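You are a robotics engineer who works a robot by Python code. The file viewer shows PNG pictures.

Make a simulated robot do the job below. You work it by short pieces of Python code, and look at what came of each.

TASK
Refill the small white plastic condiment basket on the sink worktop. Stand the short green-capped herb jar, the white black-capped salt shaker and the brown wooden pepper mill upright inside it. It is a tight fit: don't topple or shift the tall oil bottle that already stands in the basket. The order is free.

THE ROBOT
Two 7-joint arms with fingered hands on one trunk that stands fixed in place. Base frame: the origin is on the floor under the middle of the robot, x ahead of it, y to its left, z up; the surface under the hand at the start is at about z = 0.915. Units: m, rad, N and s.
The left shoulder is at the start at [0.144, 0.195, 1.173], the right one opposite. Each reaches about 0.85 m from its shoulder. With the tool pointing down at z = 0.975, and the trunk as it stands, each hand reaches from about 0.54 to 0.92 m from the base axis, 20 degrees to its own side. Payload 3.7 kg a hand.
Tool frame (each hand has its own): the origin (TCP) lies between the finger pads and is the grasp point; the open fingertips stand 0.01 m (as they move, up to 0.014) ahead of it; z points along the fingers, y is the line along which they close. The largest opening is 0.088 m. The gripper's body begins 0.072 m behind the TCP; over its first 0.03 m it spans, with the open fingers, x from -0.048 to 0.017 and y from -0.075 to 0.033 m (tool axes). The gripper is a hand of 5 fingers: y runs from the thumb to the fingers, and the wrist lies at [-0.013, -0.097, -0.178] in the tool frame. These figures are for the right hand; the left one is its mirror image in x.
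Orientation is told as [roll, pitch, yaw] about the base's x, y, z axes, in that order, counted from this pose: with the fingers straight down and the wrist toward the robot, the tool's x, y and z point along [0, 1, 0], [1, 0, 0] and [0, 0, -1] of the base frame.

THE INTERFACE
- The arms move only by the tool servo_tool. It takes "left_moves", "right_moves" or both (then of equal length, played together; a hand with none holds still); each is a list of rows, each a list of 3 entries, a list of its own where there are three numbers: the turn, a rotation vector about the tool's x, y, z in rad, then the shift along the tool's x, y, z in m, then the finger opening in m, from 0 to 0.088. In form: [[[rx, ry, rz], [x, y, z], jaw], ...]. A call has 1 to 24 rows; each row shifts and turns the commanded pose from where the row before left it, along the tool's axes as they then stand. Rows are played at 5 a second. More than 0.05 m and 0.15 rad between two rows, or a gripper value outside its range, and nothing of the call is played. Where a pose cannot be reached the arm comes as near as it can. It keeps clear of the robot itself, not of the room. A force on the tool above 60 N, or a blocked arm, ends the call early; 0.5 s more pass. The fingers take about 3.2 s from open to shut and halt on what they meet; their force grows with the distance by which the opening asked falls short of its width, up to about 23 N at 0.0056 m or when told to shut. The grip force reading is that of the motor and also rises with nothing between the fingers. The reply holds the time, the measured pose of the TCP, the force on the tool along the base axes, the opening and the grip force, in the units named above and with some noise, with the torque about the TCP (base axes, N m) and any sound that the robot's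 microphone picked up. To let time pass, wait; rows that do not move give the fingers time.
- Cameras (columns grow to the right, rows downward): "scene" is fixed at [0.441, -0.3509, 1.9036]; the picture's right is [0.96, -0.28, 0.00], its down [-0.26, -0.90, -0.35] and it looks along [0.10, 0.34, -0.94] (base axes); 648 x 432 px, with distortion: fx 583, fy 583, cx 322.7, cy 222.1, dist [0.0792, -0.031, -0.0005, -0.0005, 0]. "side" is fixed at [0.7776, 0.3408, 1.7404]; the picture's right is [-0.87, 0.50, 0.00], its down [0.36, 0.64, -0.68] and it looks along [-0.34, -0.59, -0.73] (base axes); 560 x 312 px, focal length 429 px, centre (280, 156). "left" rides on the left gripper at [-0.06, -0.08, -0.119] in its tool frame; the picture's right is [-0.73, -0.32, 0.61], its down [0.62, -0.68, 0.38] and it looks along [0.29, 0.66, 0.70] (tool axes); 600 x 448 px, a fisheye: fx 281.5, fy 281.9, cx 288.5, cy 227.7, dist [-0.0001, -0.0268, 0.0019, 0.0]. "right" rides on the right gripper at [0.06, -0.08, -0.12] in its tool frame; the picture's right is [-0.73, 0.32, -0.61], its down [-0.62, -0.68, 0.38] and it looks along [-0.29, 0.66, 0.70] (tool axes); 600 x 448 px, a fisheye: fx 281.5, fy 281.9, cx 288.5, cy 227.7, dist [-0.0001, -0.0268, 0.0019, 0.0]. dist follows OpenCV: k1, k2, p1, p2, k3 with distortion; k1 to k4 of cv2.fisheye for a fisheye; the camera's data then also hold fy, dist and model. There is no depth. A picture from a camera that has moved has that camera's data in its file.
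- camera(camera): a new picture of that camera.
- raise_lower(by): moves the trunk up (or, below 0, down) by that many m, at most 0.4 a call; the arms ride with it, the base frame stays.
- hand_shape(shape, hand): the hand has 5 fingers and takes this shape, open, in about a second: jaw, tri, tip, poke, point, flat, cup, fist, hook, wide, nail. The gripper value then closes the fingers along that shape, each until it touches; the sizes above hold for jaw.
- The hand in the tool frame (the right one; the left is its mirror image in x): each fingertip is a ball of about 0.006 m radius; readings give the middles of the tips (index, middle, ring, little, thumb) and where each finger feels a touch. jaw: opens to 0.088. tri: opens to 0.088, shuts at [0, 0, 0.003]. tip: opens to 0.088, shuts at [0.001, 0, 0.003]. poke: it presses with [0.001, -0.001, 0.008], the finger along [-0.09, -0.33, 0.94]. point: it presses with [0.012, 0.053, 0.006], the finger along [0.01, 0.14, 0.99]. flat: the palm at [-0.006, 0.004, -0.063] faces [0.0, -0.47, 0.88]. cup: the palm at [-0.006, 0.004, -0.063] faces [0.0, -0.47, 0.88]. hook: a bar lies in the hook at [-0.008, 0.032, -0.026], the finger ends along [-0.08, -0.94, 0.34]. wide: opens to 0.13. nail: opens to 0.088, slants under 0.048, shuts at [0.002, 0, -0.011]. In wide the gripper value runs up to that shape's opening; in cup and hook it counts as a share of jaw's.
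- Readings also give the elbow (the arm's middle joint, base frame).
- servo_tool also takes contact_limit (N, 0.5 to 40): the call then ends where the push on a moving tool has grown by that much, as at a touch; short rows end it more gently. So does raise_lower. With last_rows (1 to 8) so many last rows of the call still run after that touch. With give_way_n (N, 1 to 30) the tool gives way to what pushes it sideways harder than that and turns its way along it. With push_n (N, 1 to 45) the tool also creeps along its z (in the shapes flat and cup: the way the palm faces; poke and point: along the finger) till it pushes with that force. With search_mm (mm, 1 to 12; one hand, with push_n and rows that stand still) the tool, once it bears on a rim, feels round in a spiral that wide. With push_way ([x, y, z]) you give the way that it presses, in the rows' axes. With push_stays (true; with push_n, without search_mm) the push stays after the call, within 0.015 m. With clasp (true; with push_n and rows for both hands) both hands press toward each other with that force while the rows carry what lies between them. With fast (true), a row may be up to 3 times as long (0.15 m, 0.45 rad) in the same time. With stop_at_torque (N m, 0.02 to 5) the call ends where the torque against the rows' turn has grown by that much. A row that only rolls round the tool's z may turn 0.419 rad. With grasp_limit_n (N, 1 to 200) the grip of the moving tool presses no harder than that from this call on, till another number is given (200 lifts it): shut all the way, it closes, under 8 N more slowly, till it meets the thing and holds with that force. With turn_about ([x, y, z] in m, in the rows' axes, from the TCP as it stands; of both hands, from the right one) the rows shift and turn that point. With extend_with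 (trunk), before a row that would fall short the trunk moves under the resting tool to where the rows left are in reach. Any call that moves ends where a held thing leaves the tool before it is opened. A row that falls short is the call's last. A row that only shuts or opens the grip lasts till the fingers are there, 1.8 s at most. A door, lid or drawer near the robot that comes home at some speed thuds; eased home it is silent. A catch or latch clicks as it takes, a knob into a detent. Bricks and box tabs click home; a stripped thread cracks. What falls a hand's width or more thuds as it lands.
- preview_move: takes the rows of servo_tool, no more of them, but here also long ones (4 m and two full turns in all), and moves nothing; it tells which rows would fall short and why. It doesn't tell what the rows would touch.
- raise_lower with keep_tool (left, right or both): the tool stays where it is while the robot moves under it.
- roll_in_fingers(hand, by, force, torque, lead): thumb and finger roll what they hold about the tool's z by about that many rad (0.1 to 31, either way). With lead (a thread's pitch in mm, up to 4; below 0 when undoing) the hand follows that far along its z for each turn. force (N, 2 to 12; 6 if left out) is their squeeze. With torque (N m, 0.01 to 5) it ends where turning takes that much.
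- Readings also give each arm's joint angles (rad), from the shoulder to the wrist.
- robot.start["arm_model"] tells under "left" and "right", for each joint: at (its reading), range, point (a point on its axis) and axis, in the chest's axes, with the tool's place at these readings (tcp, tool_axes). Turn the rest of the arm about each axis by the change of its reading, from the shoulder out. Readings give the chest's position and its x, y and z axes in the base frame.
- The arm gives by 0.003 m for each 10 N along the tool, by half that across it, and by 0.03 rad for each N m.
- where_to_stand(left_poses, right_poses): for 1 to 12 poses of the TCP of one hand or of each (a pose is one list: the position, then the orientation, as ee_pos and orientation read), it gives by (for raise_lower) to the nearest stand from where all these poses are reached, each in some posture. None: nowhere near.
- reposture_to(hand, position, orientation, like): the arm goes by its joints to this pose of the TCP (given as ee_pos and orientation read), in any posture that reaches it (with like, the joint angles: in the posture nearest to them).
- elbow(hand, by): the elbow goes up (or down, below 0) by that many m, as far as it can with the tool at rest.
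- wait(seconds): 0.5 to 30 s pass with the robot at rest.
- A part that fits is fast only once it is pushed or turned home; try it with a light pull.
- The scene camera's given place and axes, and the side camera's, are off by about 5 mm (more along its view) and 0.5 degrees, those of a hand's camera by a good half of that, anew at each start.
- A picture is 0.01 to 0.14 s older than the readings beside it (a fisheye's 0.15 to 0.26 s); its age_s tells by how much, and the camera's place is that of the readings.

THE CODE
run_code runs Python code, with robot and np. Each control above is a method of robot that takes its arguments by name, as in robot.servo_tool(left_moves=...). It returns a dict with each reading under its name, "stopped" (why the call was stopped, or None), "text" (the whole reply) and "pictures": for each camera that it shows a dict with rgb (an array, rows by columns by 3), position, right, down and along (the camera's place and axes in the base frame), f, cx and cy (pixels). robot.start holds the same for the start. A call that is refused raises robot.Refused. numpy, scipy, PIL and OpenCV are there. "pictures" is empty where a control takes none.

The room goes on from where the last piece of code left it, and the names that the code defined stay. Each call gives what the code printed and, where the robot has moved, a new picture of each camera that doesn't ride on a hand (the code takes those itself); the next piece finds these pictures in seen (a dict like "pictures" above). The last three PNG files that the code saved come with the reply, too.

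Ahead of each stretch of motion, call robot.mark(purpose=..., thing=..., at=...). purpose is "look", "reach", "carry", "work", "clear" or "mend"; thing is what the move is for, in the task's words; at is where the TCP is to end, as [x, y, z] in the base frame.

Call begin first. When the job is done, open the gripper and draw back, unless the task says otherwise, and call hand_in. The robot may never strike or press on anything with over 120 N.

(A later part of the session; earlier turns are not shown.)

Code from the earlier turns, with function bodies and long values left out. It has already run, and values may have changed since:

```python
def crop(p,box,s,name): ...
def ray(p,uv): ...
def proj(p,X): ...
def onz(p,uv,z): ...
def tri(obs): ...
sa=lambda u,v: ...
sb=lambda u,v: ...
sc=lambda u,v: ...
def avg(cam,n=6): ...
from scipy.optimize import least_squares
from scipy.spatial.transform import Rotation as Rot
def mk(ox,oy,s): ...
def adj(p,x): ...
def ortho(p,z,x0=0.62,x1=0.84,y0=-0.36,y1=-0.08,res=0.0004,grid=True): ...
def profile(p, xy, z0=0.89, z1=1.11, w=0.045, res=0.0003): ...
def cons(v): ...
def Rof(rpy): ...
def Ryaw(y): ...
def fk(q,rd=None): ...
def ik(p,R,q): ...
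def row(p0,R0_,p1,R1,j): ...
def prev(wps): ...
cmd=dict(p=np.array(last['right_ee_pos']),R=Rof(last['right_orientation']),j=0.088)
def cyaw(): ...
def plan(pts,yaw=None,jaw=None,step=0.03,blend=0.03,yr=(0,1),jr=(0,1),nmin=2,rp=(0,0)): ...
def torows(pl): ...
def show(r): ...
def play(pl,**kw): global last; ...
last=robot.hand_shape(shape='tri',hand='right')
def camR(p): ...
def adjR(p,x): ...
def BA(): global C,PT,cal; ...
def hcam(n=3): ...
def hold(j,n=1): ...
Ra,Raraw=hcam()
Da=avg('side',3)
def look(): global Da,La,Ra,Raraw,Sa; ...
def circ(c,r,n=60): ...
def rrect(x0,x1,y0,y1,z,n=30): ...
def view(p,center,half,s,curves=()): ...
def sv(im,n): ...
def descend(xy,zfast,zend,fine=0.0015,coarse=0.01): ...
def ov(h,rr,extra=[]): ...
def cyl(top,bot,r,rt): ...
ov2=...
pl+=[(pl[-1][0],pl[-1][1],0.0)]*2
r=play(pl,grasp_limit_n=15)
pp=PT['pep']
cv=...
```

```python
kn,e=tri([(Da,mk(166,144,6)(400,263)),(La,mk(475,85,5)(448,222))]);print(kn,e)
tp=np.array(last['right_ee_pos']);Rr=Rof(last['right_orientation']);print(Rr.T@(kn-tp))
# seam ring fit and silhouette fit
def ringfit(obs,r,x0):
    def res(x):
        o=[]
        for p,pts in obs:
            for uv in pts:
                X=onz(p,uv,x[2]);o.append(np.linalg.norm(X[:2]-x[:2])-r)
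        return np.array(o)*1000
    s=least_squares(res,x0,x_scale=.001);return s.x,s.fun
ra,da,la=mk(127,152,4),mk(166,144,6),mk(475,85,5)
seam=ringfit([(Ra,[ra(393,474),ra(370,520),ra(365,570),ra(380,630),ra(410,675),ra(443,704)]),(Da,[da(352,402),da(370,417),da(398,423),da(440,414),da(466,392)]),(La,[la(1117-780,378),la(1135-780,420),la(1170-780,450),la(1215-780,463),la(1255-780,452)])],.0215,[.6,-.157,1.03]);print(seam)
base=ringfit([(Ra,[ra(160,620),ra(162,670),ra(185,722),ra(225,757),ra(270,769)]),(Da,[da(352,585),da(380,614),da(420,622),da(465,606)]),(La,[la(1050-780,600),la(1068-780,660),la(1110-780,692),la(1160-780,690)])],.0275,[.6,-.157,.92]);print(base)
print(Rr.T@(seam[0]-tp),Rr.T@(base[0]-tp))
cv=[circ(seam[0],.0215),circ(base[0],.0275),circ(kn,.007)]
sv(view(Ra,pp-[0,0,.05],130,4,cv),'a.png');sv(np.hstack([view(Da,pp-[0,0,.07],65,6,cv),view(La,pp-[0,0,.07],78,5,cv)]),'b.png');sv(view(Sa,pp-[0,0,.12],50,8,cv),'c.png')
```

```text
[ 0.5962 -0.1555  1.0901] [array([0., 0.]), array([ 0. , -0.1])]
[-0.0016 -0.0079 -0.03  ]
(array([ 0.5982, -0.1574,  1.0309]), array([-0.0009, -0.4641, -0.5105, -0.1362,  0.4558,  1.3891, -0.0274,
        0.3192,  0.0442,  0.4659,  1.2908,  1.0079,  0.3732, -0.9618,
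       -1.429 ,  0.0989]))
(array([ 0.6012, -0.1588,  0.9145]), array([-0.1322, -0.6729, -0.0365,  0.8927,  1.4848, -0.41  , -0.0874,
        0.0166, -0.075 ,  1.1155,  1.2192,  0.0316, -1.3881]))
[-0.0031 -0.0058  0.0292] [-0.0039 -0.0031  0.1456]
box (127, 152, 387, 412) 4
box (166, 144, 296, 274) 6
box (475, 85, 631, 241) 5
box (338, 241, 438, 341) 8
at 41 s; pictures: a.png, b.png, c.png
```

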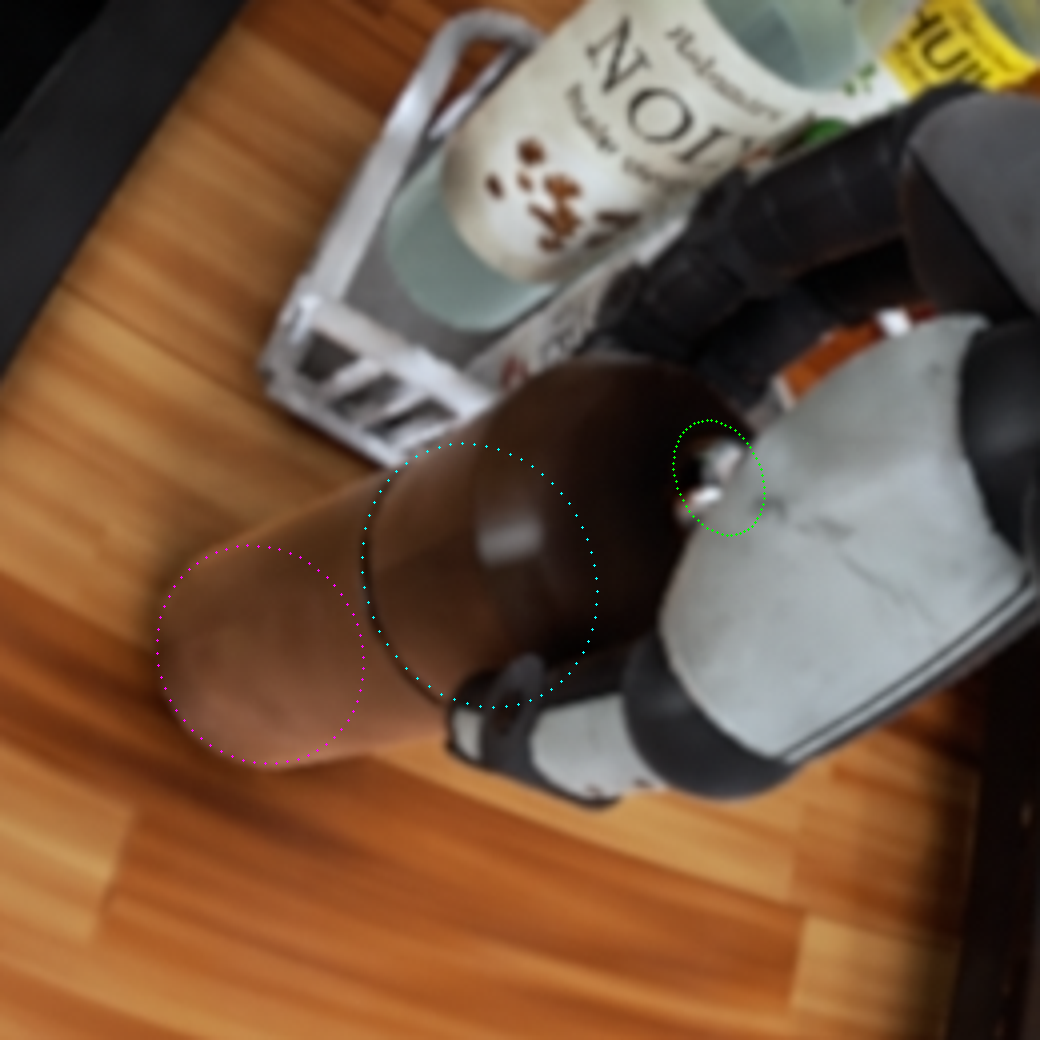

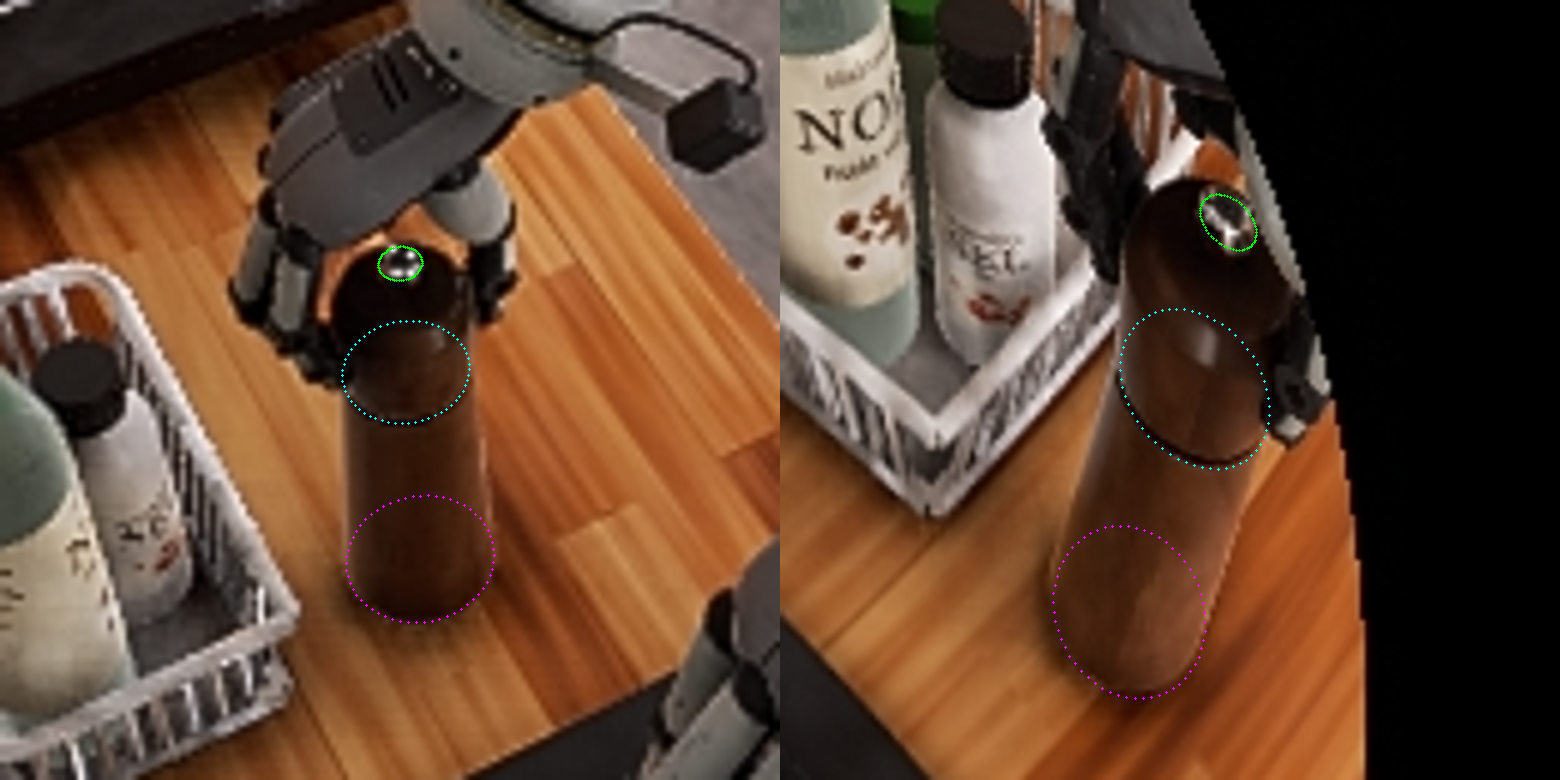

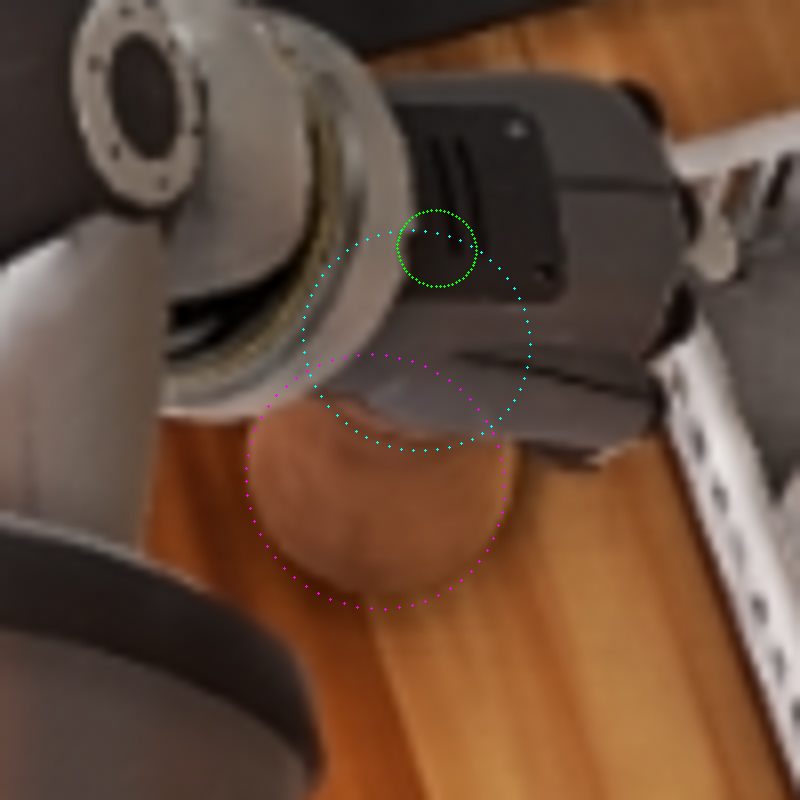

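```python
robot.mark(purpose='carry',thing='pepper mill',at=[0.711,-0.2636,1.064])
pl=plan([[.606,-.1578,1.11],[.622,-.255,1.142],[.66,-.272,1.142],[.707,-.269,1.138]],yaw=-0.15,rp=(0,0.028),step=0.022,blend=[.035,.03,.02],yr=(0.15,0.8))
t=robot.preview_move(right_moves=torows(pl)+[[[0,0,0],[0,0,.075],0]])['text'];print(len(pl),t)
def ov3(extra=[],kn_=(-.001,-.008,-.03),seam_=(-.0022,-.0058,.029),base_=(-.002,-.002,.143)):
    tp=np.array(last['right_ee_pos']);Rr=Rof(last['right_orientation'])
    K,M,B=[tp+Rr@np.array(v) for v in (kn_,seam_,base_)];print(K,M,B)
    cv=[circ(B,.0275),circ(M,.0215),rrect(.6665,.770,-.302,-.127,.9745),rrect(.674,.763,-.294,-.135,.919),np.vstack([circ([.6975,-.2015,1.0475],.0145),circ([.737,-.2222,1.031],.02)]),circ(PT['oil'],.016),circ(K,.007)]+extra
    c=[.712,-.25,1.01]
    sv(view(Ra,c,140,4,cv),'a.png');sv(np.hstack([view(Da,c,65,6,cv),view(La,c,78,5,cv)]),'b.png');sv(view(Sa,c,90,5,cv),'c.png')
if t.startswith('every'):
    r=play(pl+[pl[-1]]*2)
    look();ov3()
```

```text
15 every row is in reach
right fingertips at the last pose, as now bent (base frame): [[0.725, -0.263, 1.058], [0.723, -0.277, 1.058], [0.697, -0.288, 1.114], [0.695, -0.298, 1.118], [0.672, -0.263, 1.06]]
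stopped None
time 44.8
right_ee_pos [0.7053, -0.2682, 1.1364]
right_orientation [-0.002, 0.025, -0.147]
right_ft_force [-0.3, 0.2, -1.6]
right_ft_torque [-0.03, -0.04, -0.02]
right_grip_width 0.0365
right_finger_force 15.4
right_fingertips [[0.0079, 0.0199, 0.0035], [-0.0069, 0.0205, 0.0028], [-0.0208, -0.0037, -0.0538], [-0.0308, -0.005, -0.0594], [0.0008, -0.0318, 0.0028]]
right_joint angles [2.377, 0.88, -1.831, 1.574, -1.733, 1.269, -2.276]
right_elbow [0.3576, -0.4339, 1.2711]
left_mean force [-0.12, 0.12, -0.35]
right_mean force [0.17, -0.19, -1.65]
right_touch [[0.0076, 0.0173, 0.0027], [-0.006, 0.0168, 0.0028], None, None, [0.0011, -0.0279, 0.0019]]
right joints allow a turn about the tool's z of [1.92, -0.524]
cmd [ 0.707 -0.269  1.138] [-0.     0.028 -0.15 ]
[ 0.698  -0.2681  1.1666] [ 0.6985 -0.2695  1.1076] [ 0.6995 -0.2696  0.9935]
box (44, 152, 324, 432) 4
box (101, 136, 231, 266) 6
box (446, 10, 602, 166) 5
box (389, 233, 569, 413) 5
at 45 s; pictures: scene, side, a.png, b.png, c.png
```

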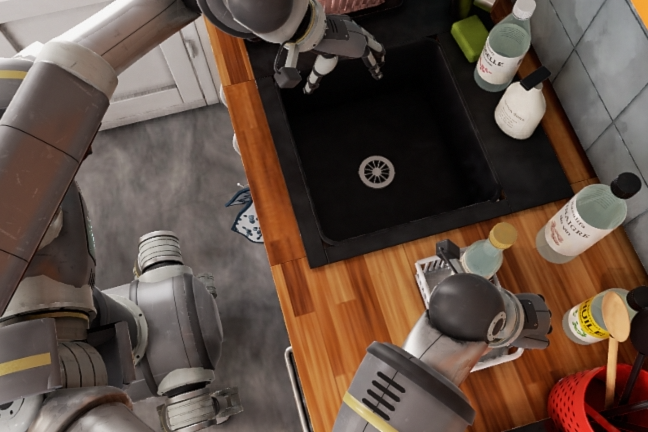

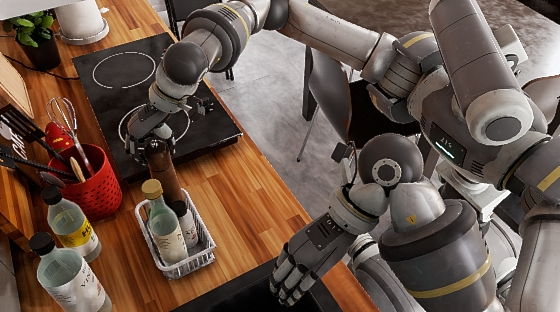

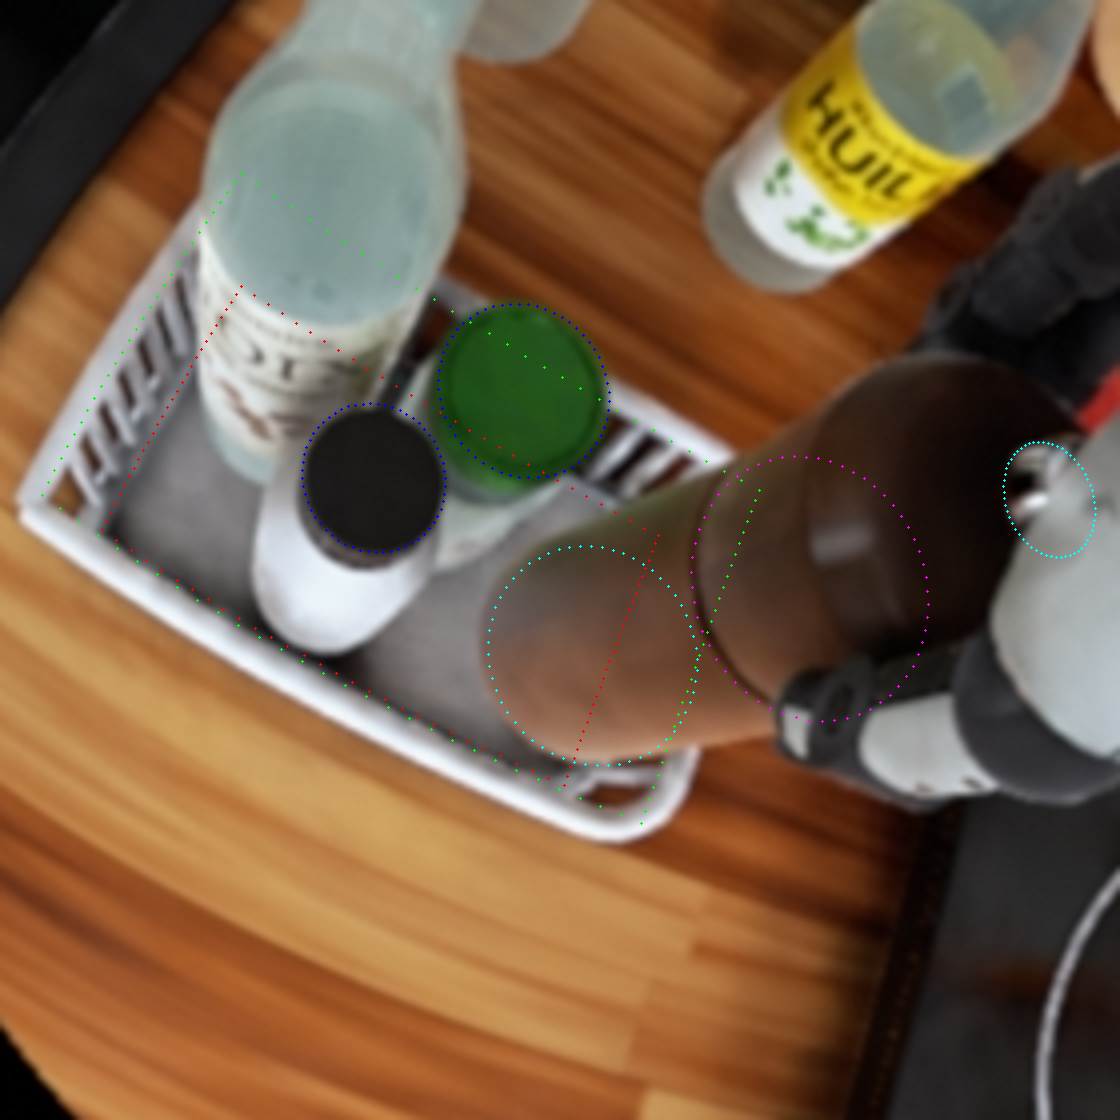

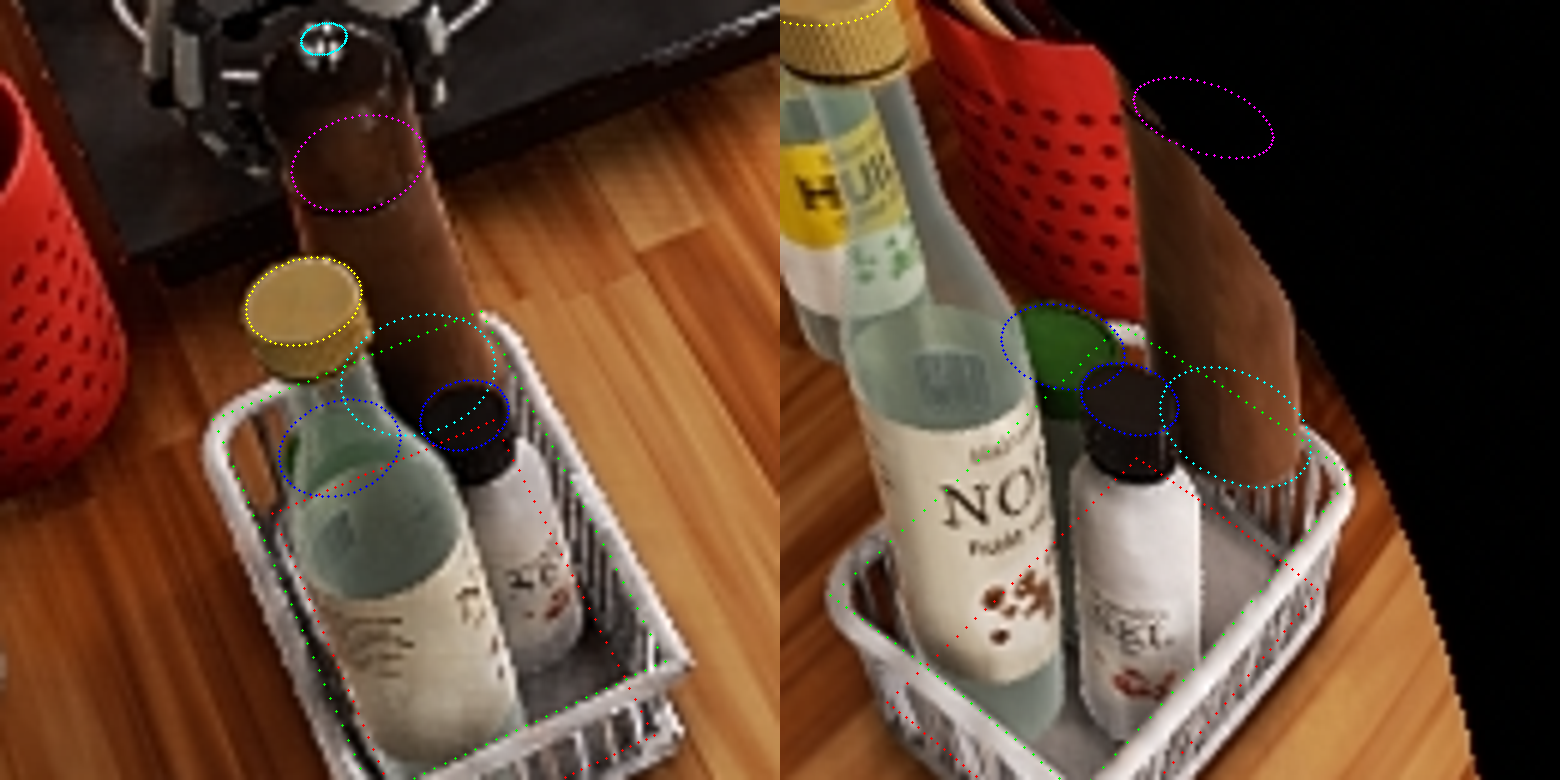

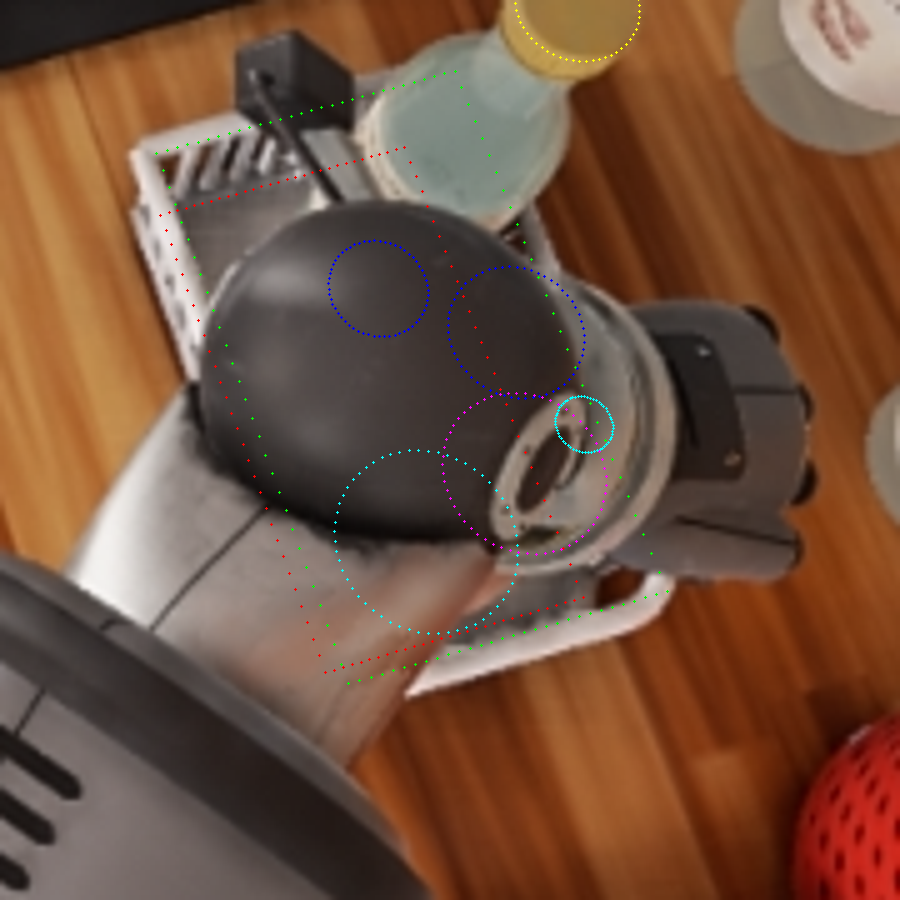

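```python
p0,Rs=cmd['p'].copy(),cmd['R'].copy()
tgt=np.array([0.7108,-0.2648])
pl=[]
for f,z in [(.4,1.134),(.8,1.128),(1,1.12),(1,1.111),(1,1.102),(1,1.094),(1,1.088),(1,1.084)]:
    pl.append((np.r_[p0[:2]+(tgt-p0[:2])*f,z],Rs@Rot.from_rotvec([0.008*f,0,0]).as_matrix(),0.0))
r=play(pl,contact_limit=2.0)
look();ov3(base_=(-.0002,-.001,.144),seam_=(-.0015,-.0055,.029))
```

```text
stopped None
time 47.5
right_ee_pos [0.7093, -0.2626, 1.084]
right_orientation [-0.002, 0.034, -0.149]
right_ft_force [0.2, -0.4, -2.6]
right_ft_torque [0.02, -0.02, 0.0]
right_grip_width 0.0365
right_finger_force 14.9
right_fingertips [[0.0079, 0.0199, 0.0035], [-0.0069, 0.0205, 0.0028], [-0.0208, -0.0037, -0.0538], [-0.0308, -0.005, -0.0594], [0.0008, -0.0318, 0.0028]]
right_joint angles [2.288, 0.888, -1.854, 1.611, -1.805, 1.192, -2.215]
right_elbow [0.3622, -0.4342, 1.2517]
right_touch [[0.007, 0.0175, 0.003], [-0.0063, 0.0165, 0.0035], None, None, [0.0009, -0.0281, 0.0031]]
right joints allow a turn about the tool's z of [2.094, -0.524]
cmd [ 0.7108 -0.2648  1.084 ] [ 0.     0.036 -0.15 ]
[ 0.7023 -0.2625  1.1143] [ 0.7027 -0.2632  1.0552] [ 0.7034 -0.2622  0.9401]
box (68, 147, 348, 427) 4
box (101, 136, 231, 266) 6
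box (446, 10, 602, 166) 5
box (389, 233, 569, 413) 5
at 48 s; pictures: scene, side, a.png, b.png, c.png
```

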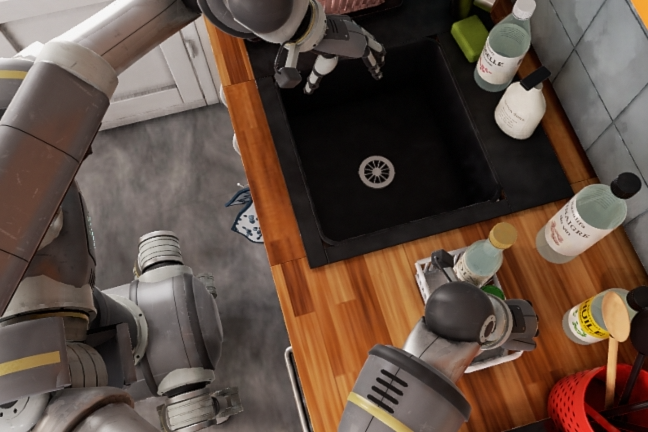

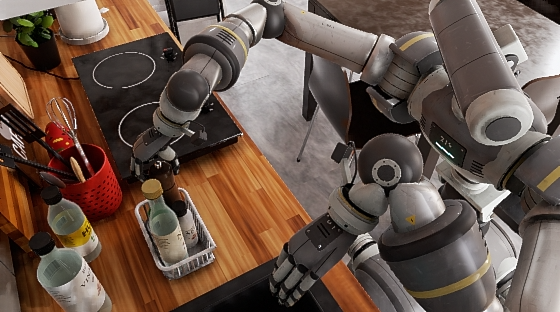

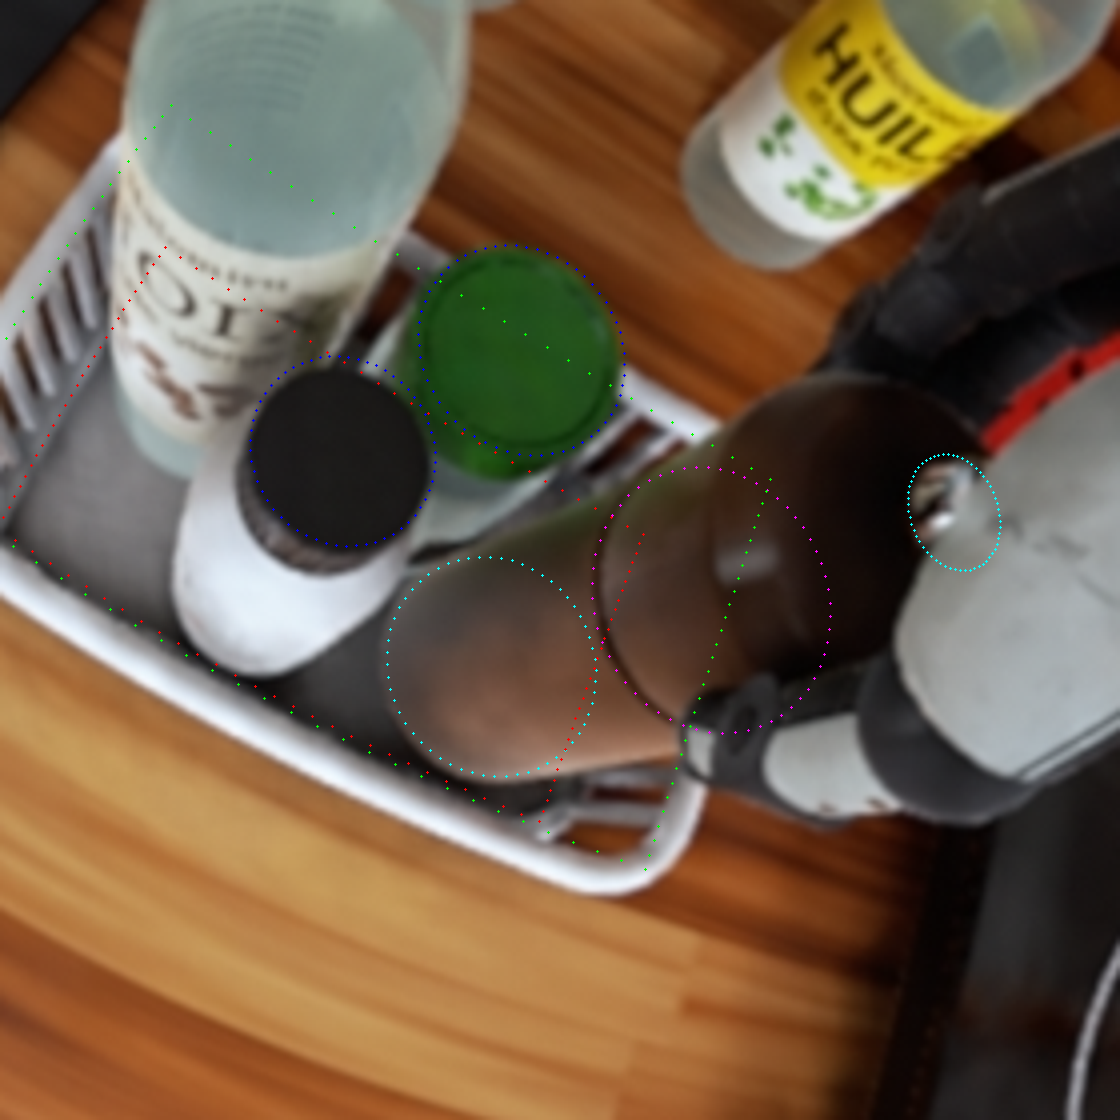

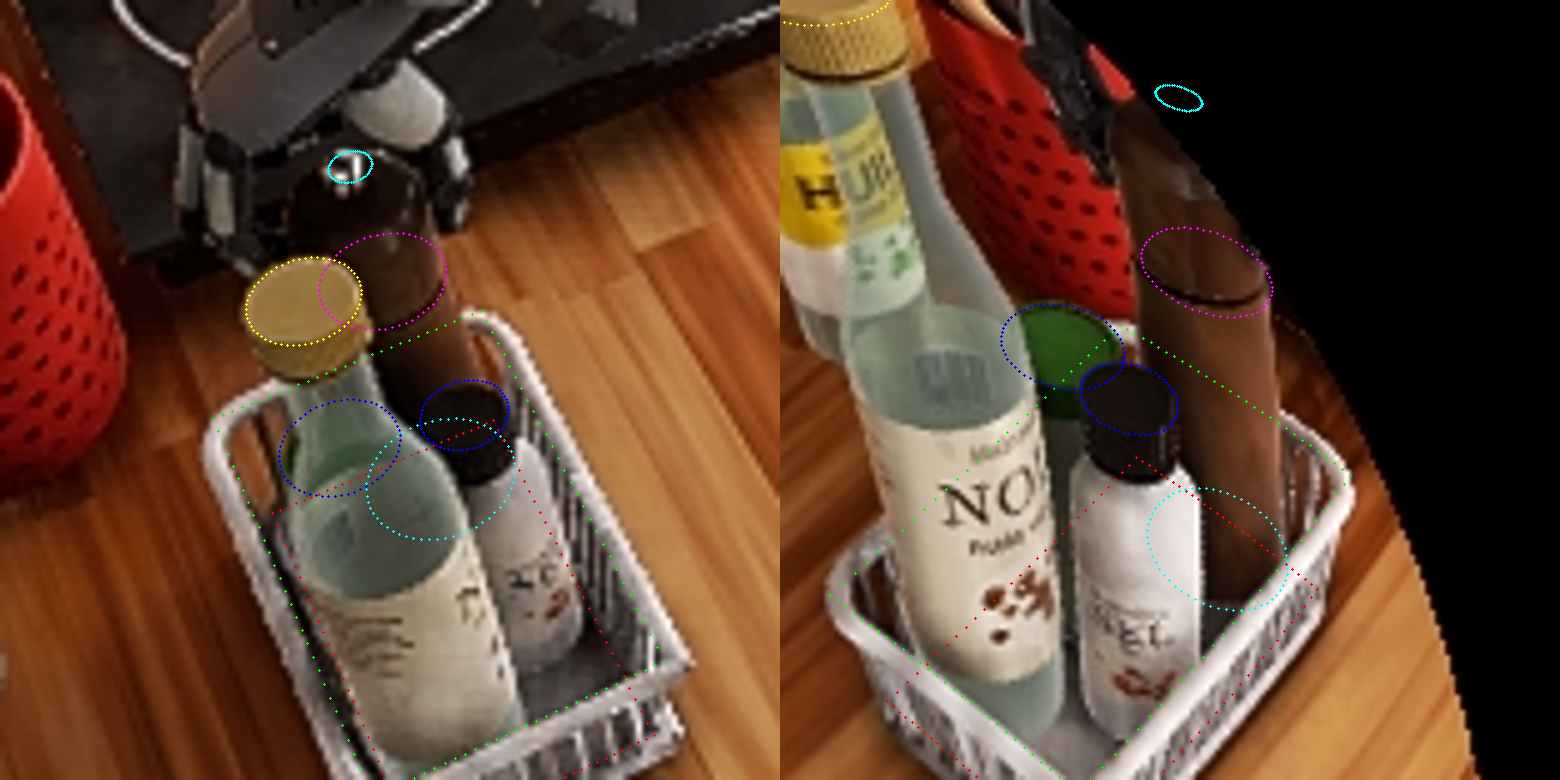

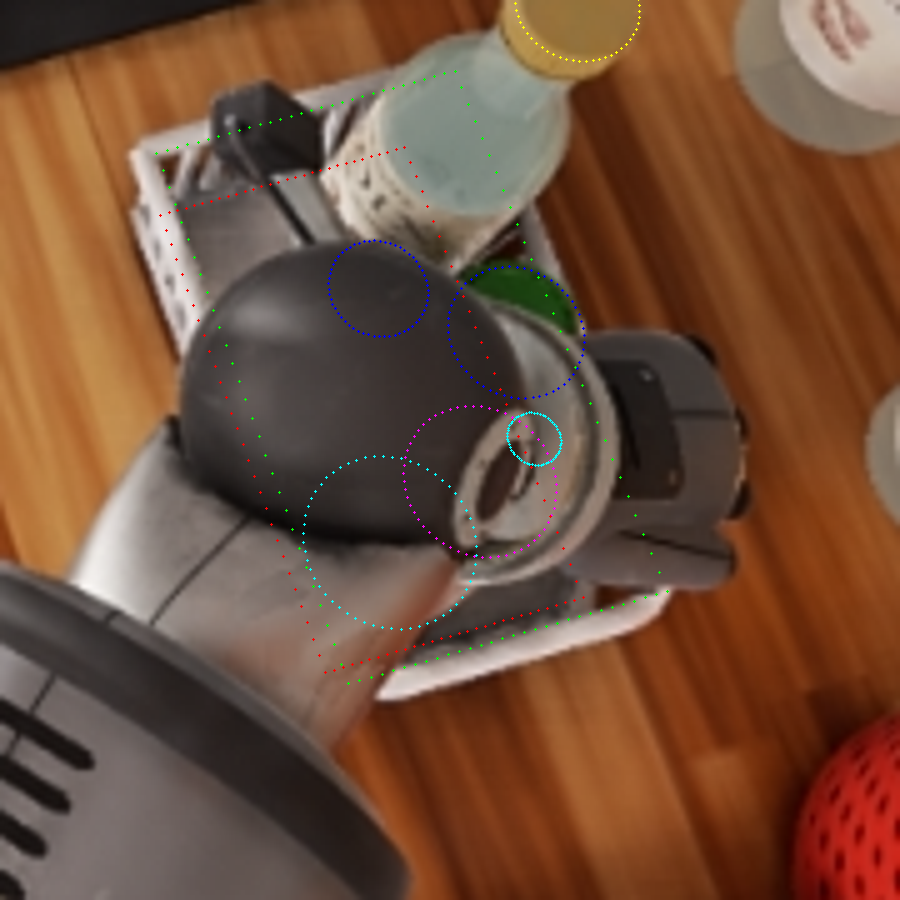

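```python
r=play(descend([0.7110,-0.2648],1.069,1.058,coarse=0.006),contact_limit=2.0)
look();ov3(base_=(-.0002,-.001,.144),seam_=(-.0015,-.0055,.029))
```

```text
stopped stopped in row 9 (right hand): the force on the tool changed by as much as was asked; the commanded pose now lies on the row's line, as far along as the tool got
time 49.8
right_ee_pos [0.7099, -0.2636, 1.0627]
right_orientation [-0.002, 0.034, -0.149]
right_ft_force [-0.5, -0.3, -2.2]
right_ft_torque [-0.01, -0.03, 0.02]
right_grip_width 0.0369
right_finger_force 15.4
right_fingertips [[0.0079, 0.0199, 0.0035], [-0.0069, 0.0205, 0.0028], [-0.0219, -0.0039, -0.0549], [-0.0308, -0.005, -0.0594], [-0.0004, -0.0316, 0.0033]]
right_joint angles [2.267, 0.89, -1.887, 1.625, -1.831, 1.152, -2.185]
right_elbow [0.3671, -0.4359, 1.2478]
right_touch [[0.0071, 0.0171, 0.0026], [-0.0057, 0.0171, 0.0028], None, None, [0.0003, -0.0284, 0.0014]]
right joints allow a turn about the tool's z of [2.094, -0.524]
stopped in row 9 (right hand) the force on the tool changed by as much as was asked; the commanded pose now lies on the row's line, as far along as the tool got
cmd [ 0.7099 -0.2636  1.0627] [-0.002  0.034 -0.149]
[ 0.7029 -0.2635  1.093 ] [ 0.7033 -0.2642  1.0339] [ 0.704  -0.2632  0.9188]
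box (79, 142, 359, 422) 4
box (101, 136, 231, 266) 6
box (446, 10, 602, 166) 5
box (389, 233, 569, 413) 5
at 50 s; pictures: scene, side, a.png, b.png, c.png
```

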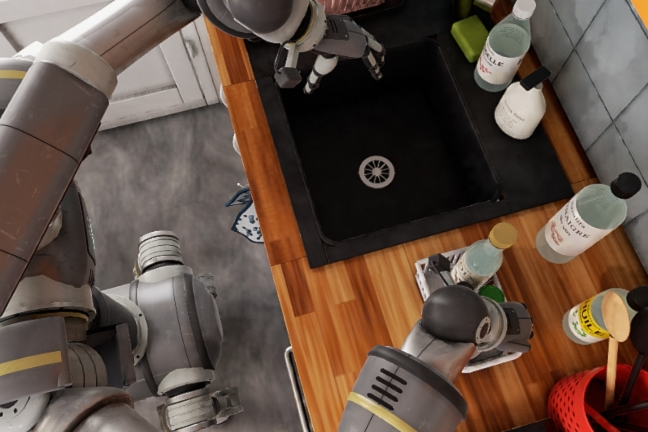

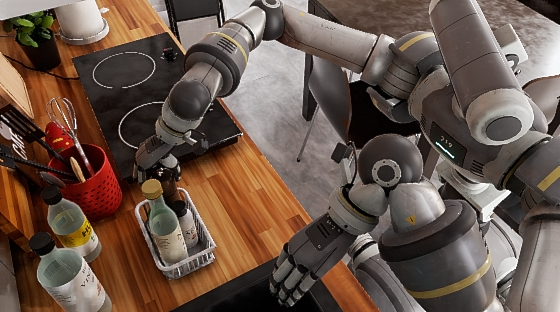

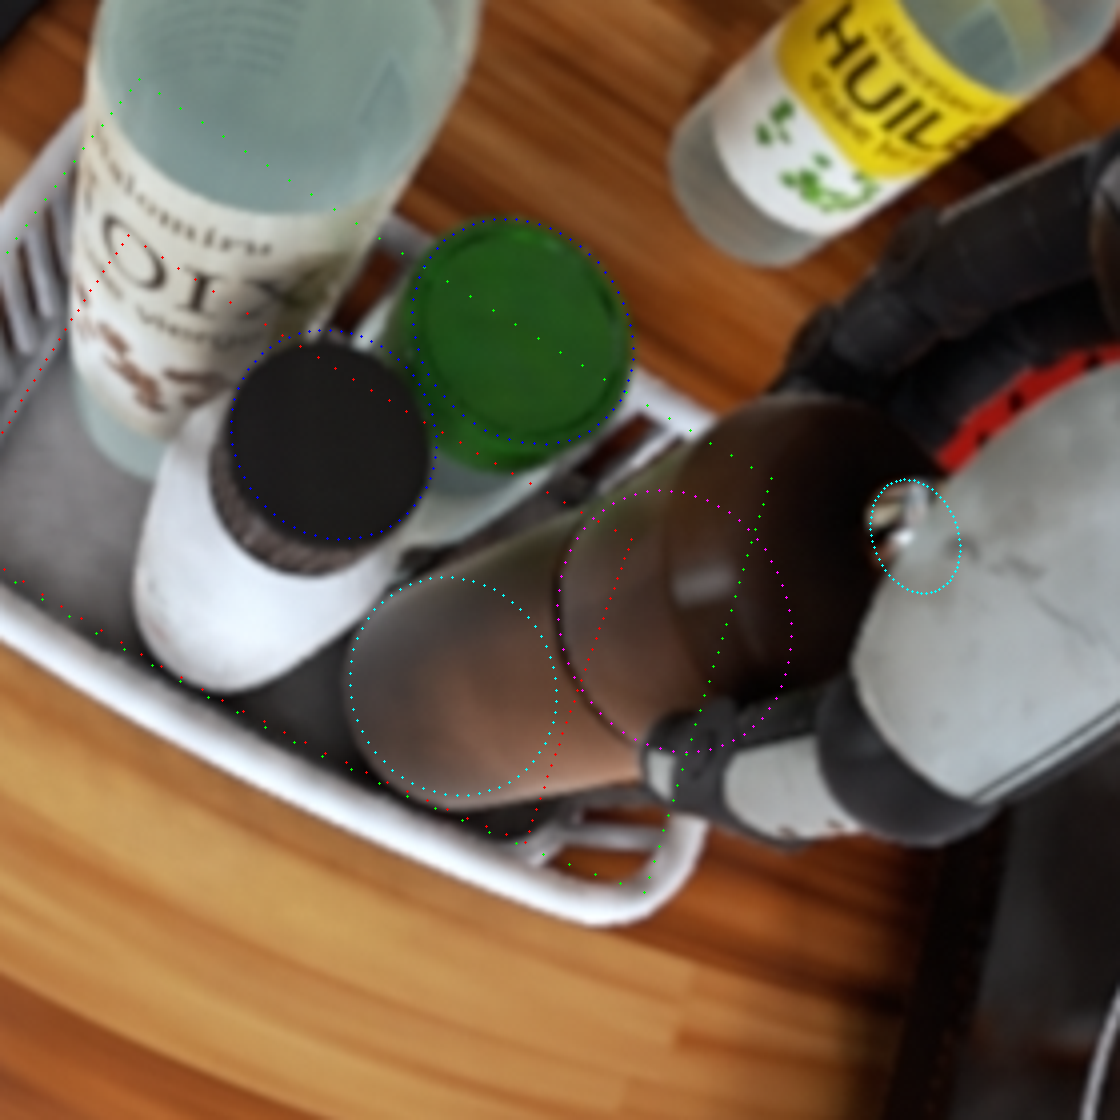

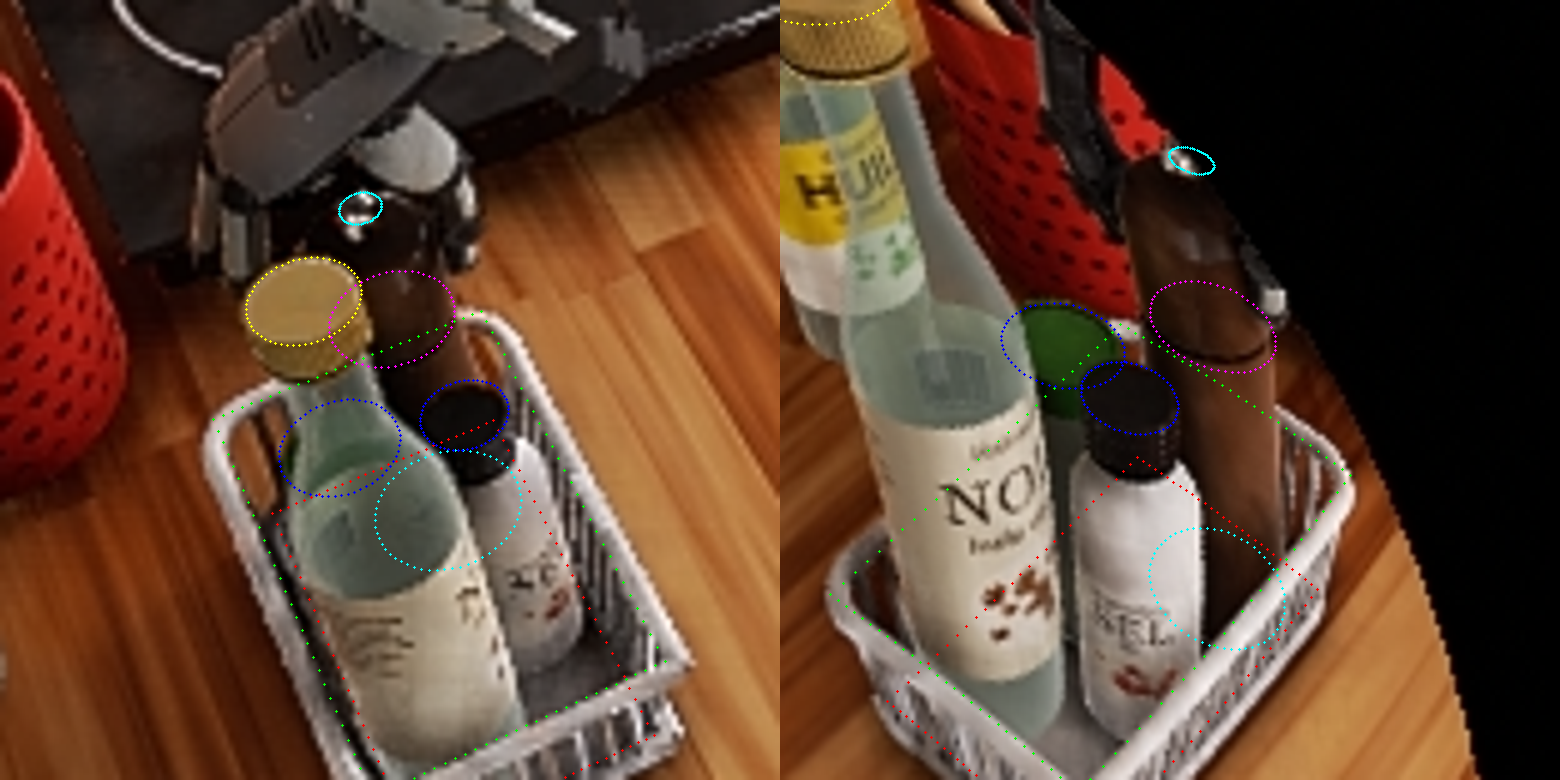

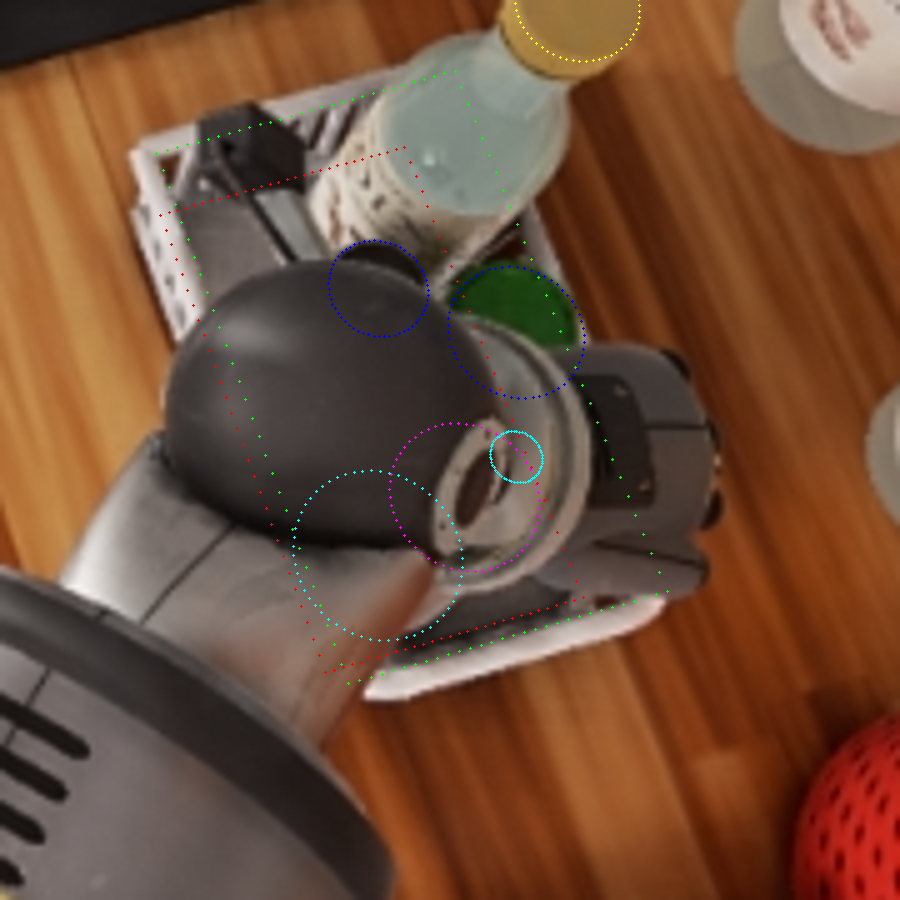

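```python
robot.mark(purpose='clear',thing='pepper mill',at=[0.56,-0.335,1.17])
p=cmd['p']-[0,0,0.0005]
r=play([(p,cmd['R'],0.078)]*2)
if r['stopped'] is None and r['right_grip_width']>0.07:
    pl=plan([[.708,-.2636,1.15],[.56,-.335,1.17]],yaw=-0.05,jaw=0.088,step=0.03,blend=0.035,yr=(0.35,1),jr=(0,0.5))
    t=robot.preview_move(right_moves=torows(pl))['text'];print(len(pl),t)
    if t.startswith('every'): r=play(pl)
look()
cv=[circ([.6975,-.2015,1.0475],.0145),circ([.737,-.2222,1.031],.02),rrect(.6665,.770,-.302,-.127,.9745),circ([.7035,-.263,1.0945],.007),circ([.7035,-.263,.919],.0275),circ(PT['oil'],.016)]
c=[.715,-.22,1.02]
sv(view(Ra,c,125,4,cv),'a.png');sv(np.hstack([view(Da,c,65,6,cv),view(La,c,78,5,cv)]),'b.png');sv(view(Sa,c,90,5,cv),'c.png')
```

```text
stopped None
time 51.7
right_ee_pos [0.7097, -0.2628, 1.0615]
right_orientation [-0.002, 0.034, -0.149]
right_ft_force [1.2, 0.2, -0.5]
right_ft_torque [-0.02, -0.01, -0.03]
right_grip_width 0.0795
right_finger_force 0.0
right_fingertips [[0.0075, 0.045, 0.0038], [-0.0072, 0.044, 0.0048], [-0.0205, -0.0063, -0.0471], [-0.0303, -0.0071, -0.0516], [-0.0004, -0.0466, 0.0019]]
right_joint angles [2.267, 0.892, -1.887, 1.63, -1.834, 1.15, -2.18]
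right_elbow [0.3654, -0.4377, 1.2496]
right joints allow a turn about the tool's z of [2.094, -0.524]
cmd [ 0.7099 -0.2636  1.0622] [-0.002  0.034 -0.149]
11 every row is in reach
right fingertips at the last pose, as now bent (base frame): [[0.606, -0.329, 1.167], [0.604, -0.344, 1.167], [0.554, -0.356, 1.218], [0.552, -0.366, 1.223], [0.514, -0.333, 1.169]]
stopped None
time 54.3
right_ee_pos [0.5586, -0.3353, 1.1707]
right_orientation [0.0, 0.005, -0.051]
right_ft_force [0.2, -0.7, 0.2]
right_ft_torque [0.03, -0.03, -0.03]
right_grip_width 0.0858
right_finger_force 0.1
right_fingertips [[0.0071, 0.0485, 0.0023], [-0.0077, 0.0502, 0.0038], [-0.0205, -0.0063, -0.0471], [-0.0303, -0.0071, -0.0516], [-0.0008, -0.0502, 0.0008]]
right_joint angles [2.541, 1.335, -1.73, 2.019, -1.662, 1.452, -2.41]
right_elbow [0.2319, -0.5116, 1.2321]
right joints allow a turn about the tool's z of [2.443, -0.349]
cmd [ 0.56  -0.335  1.17 ] [ 0.    0.   -0.05]
box (50, 28, 300, 278) 4
box (103, 144, 233, 274) 6
box (435, 13, 591, 169) 5
box (385, 213, 565, 393) 5
at 54 s; pictures: scene, side, a.png, b.png, c.png
```

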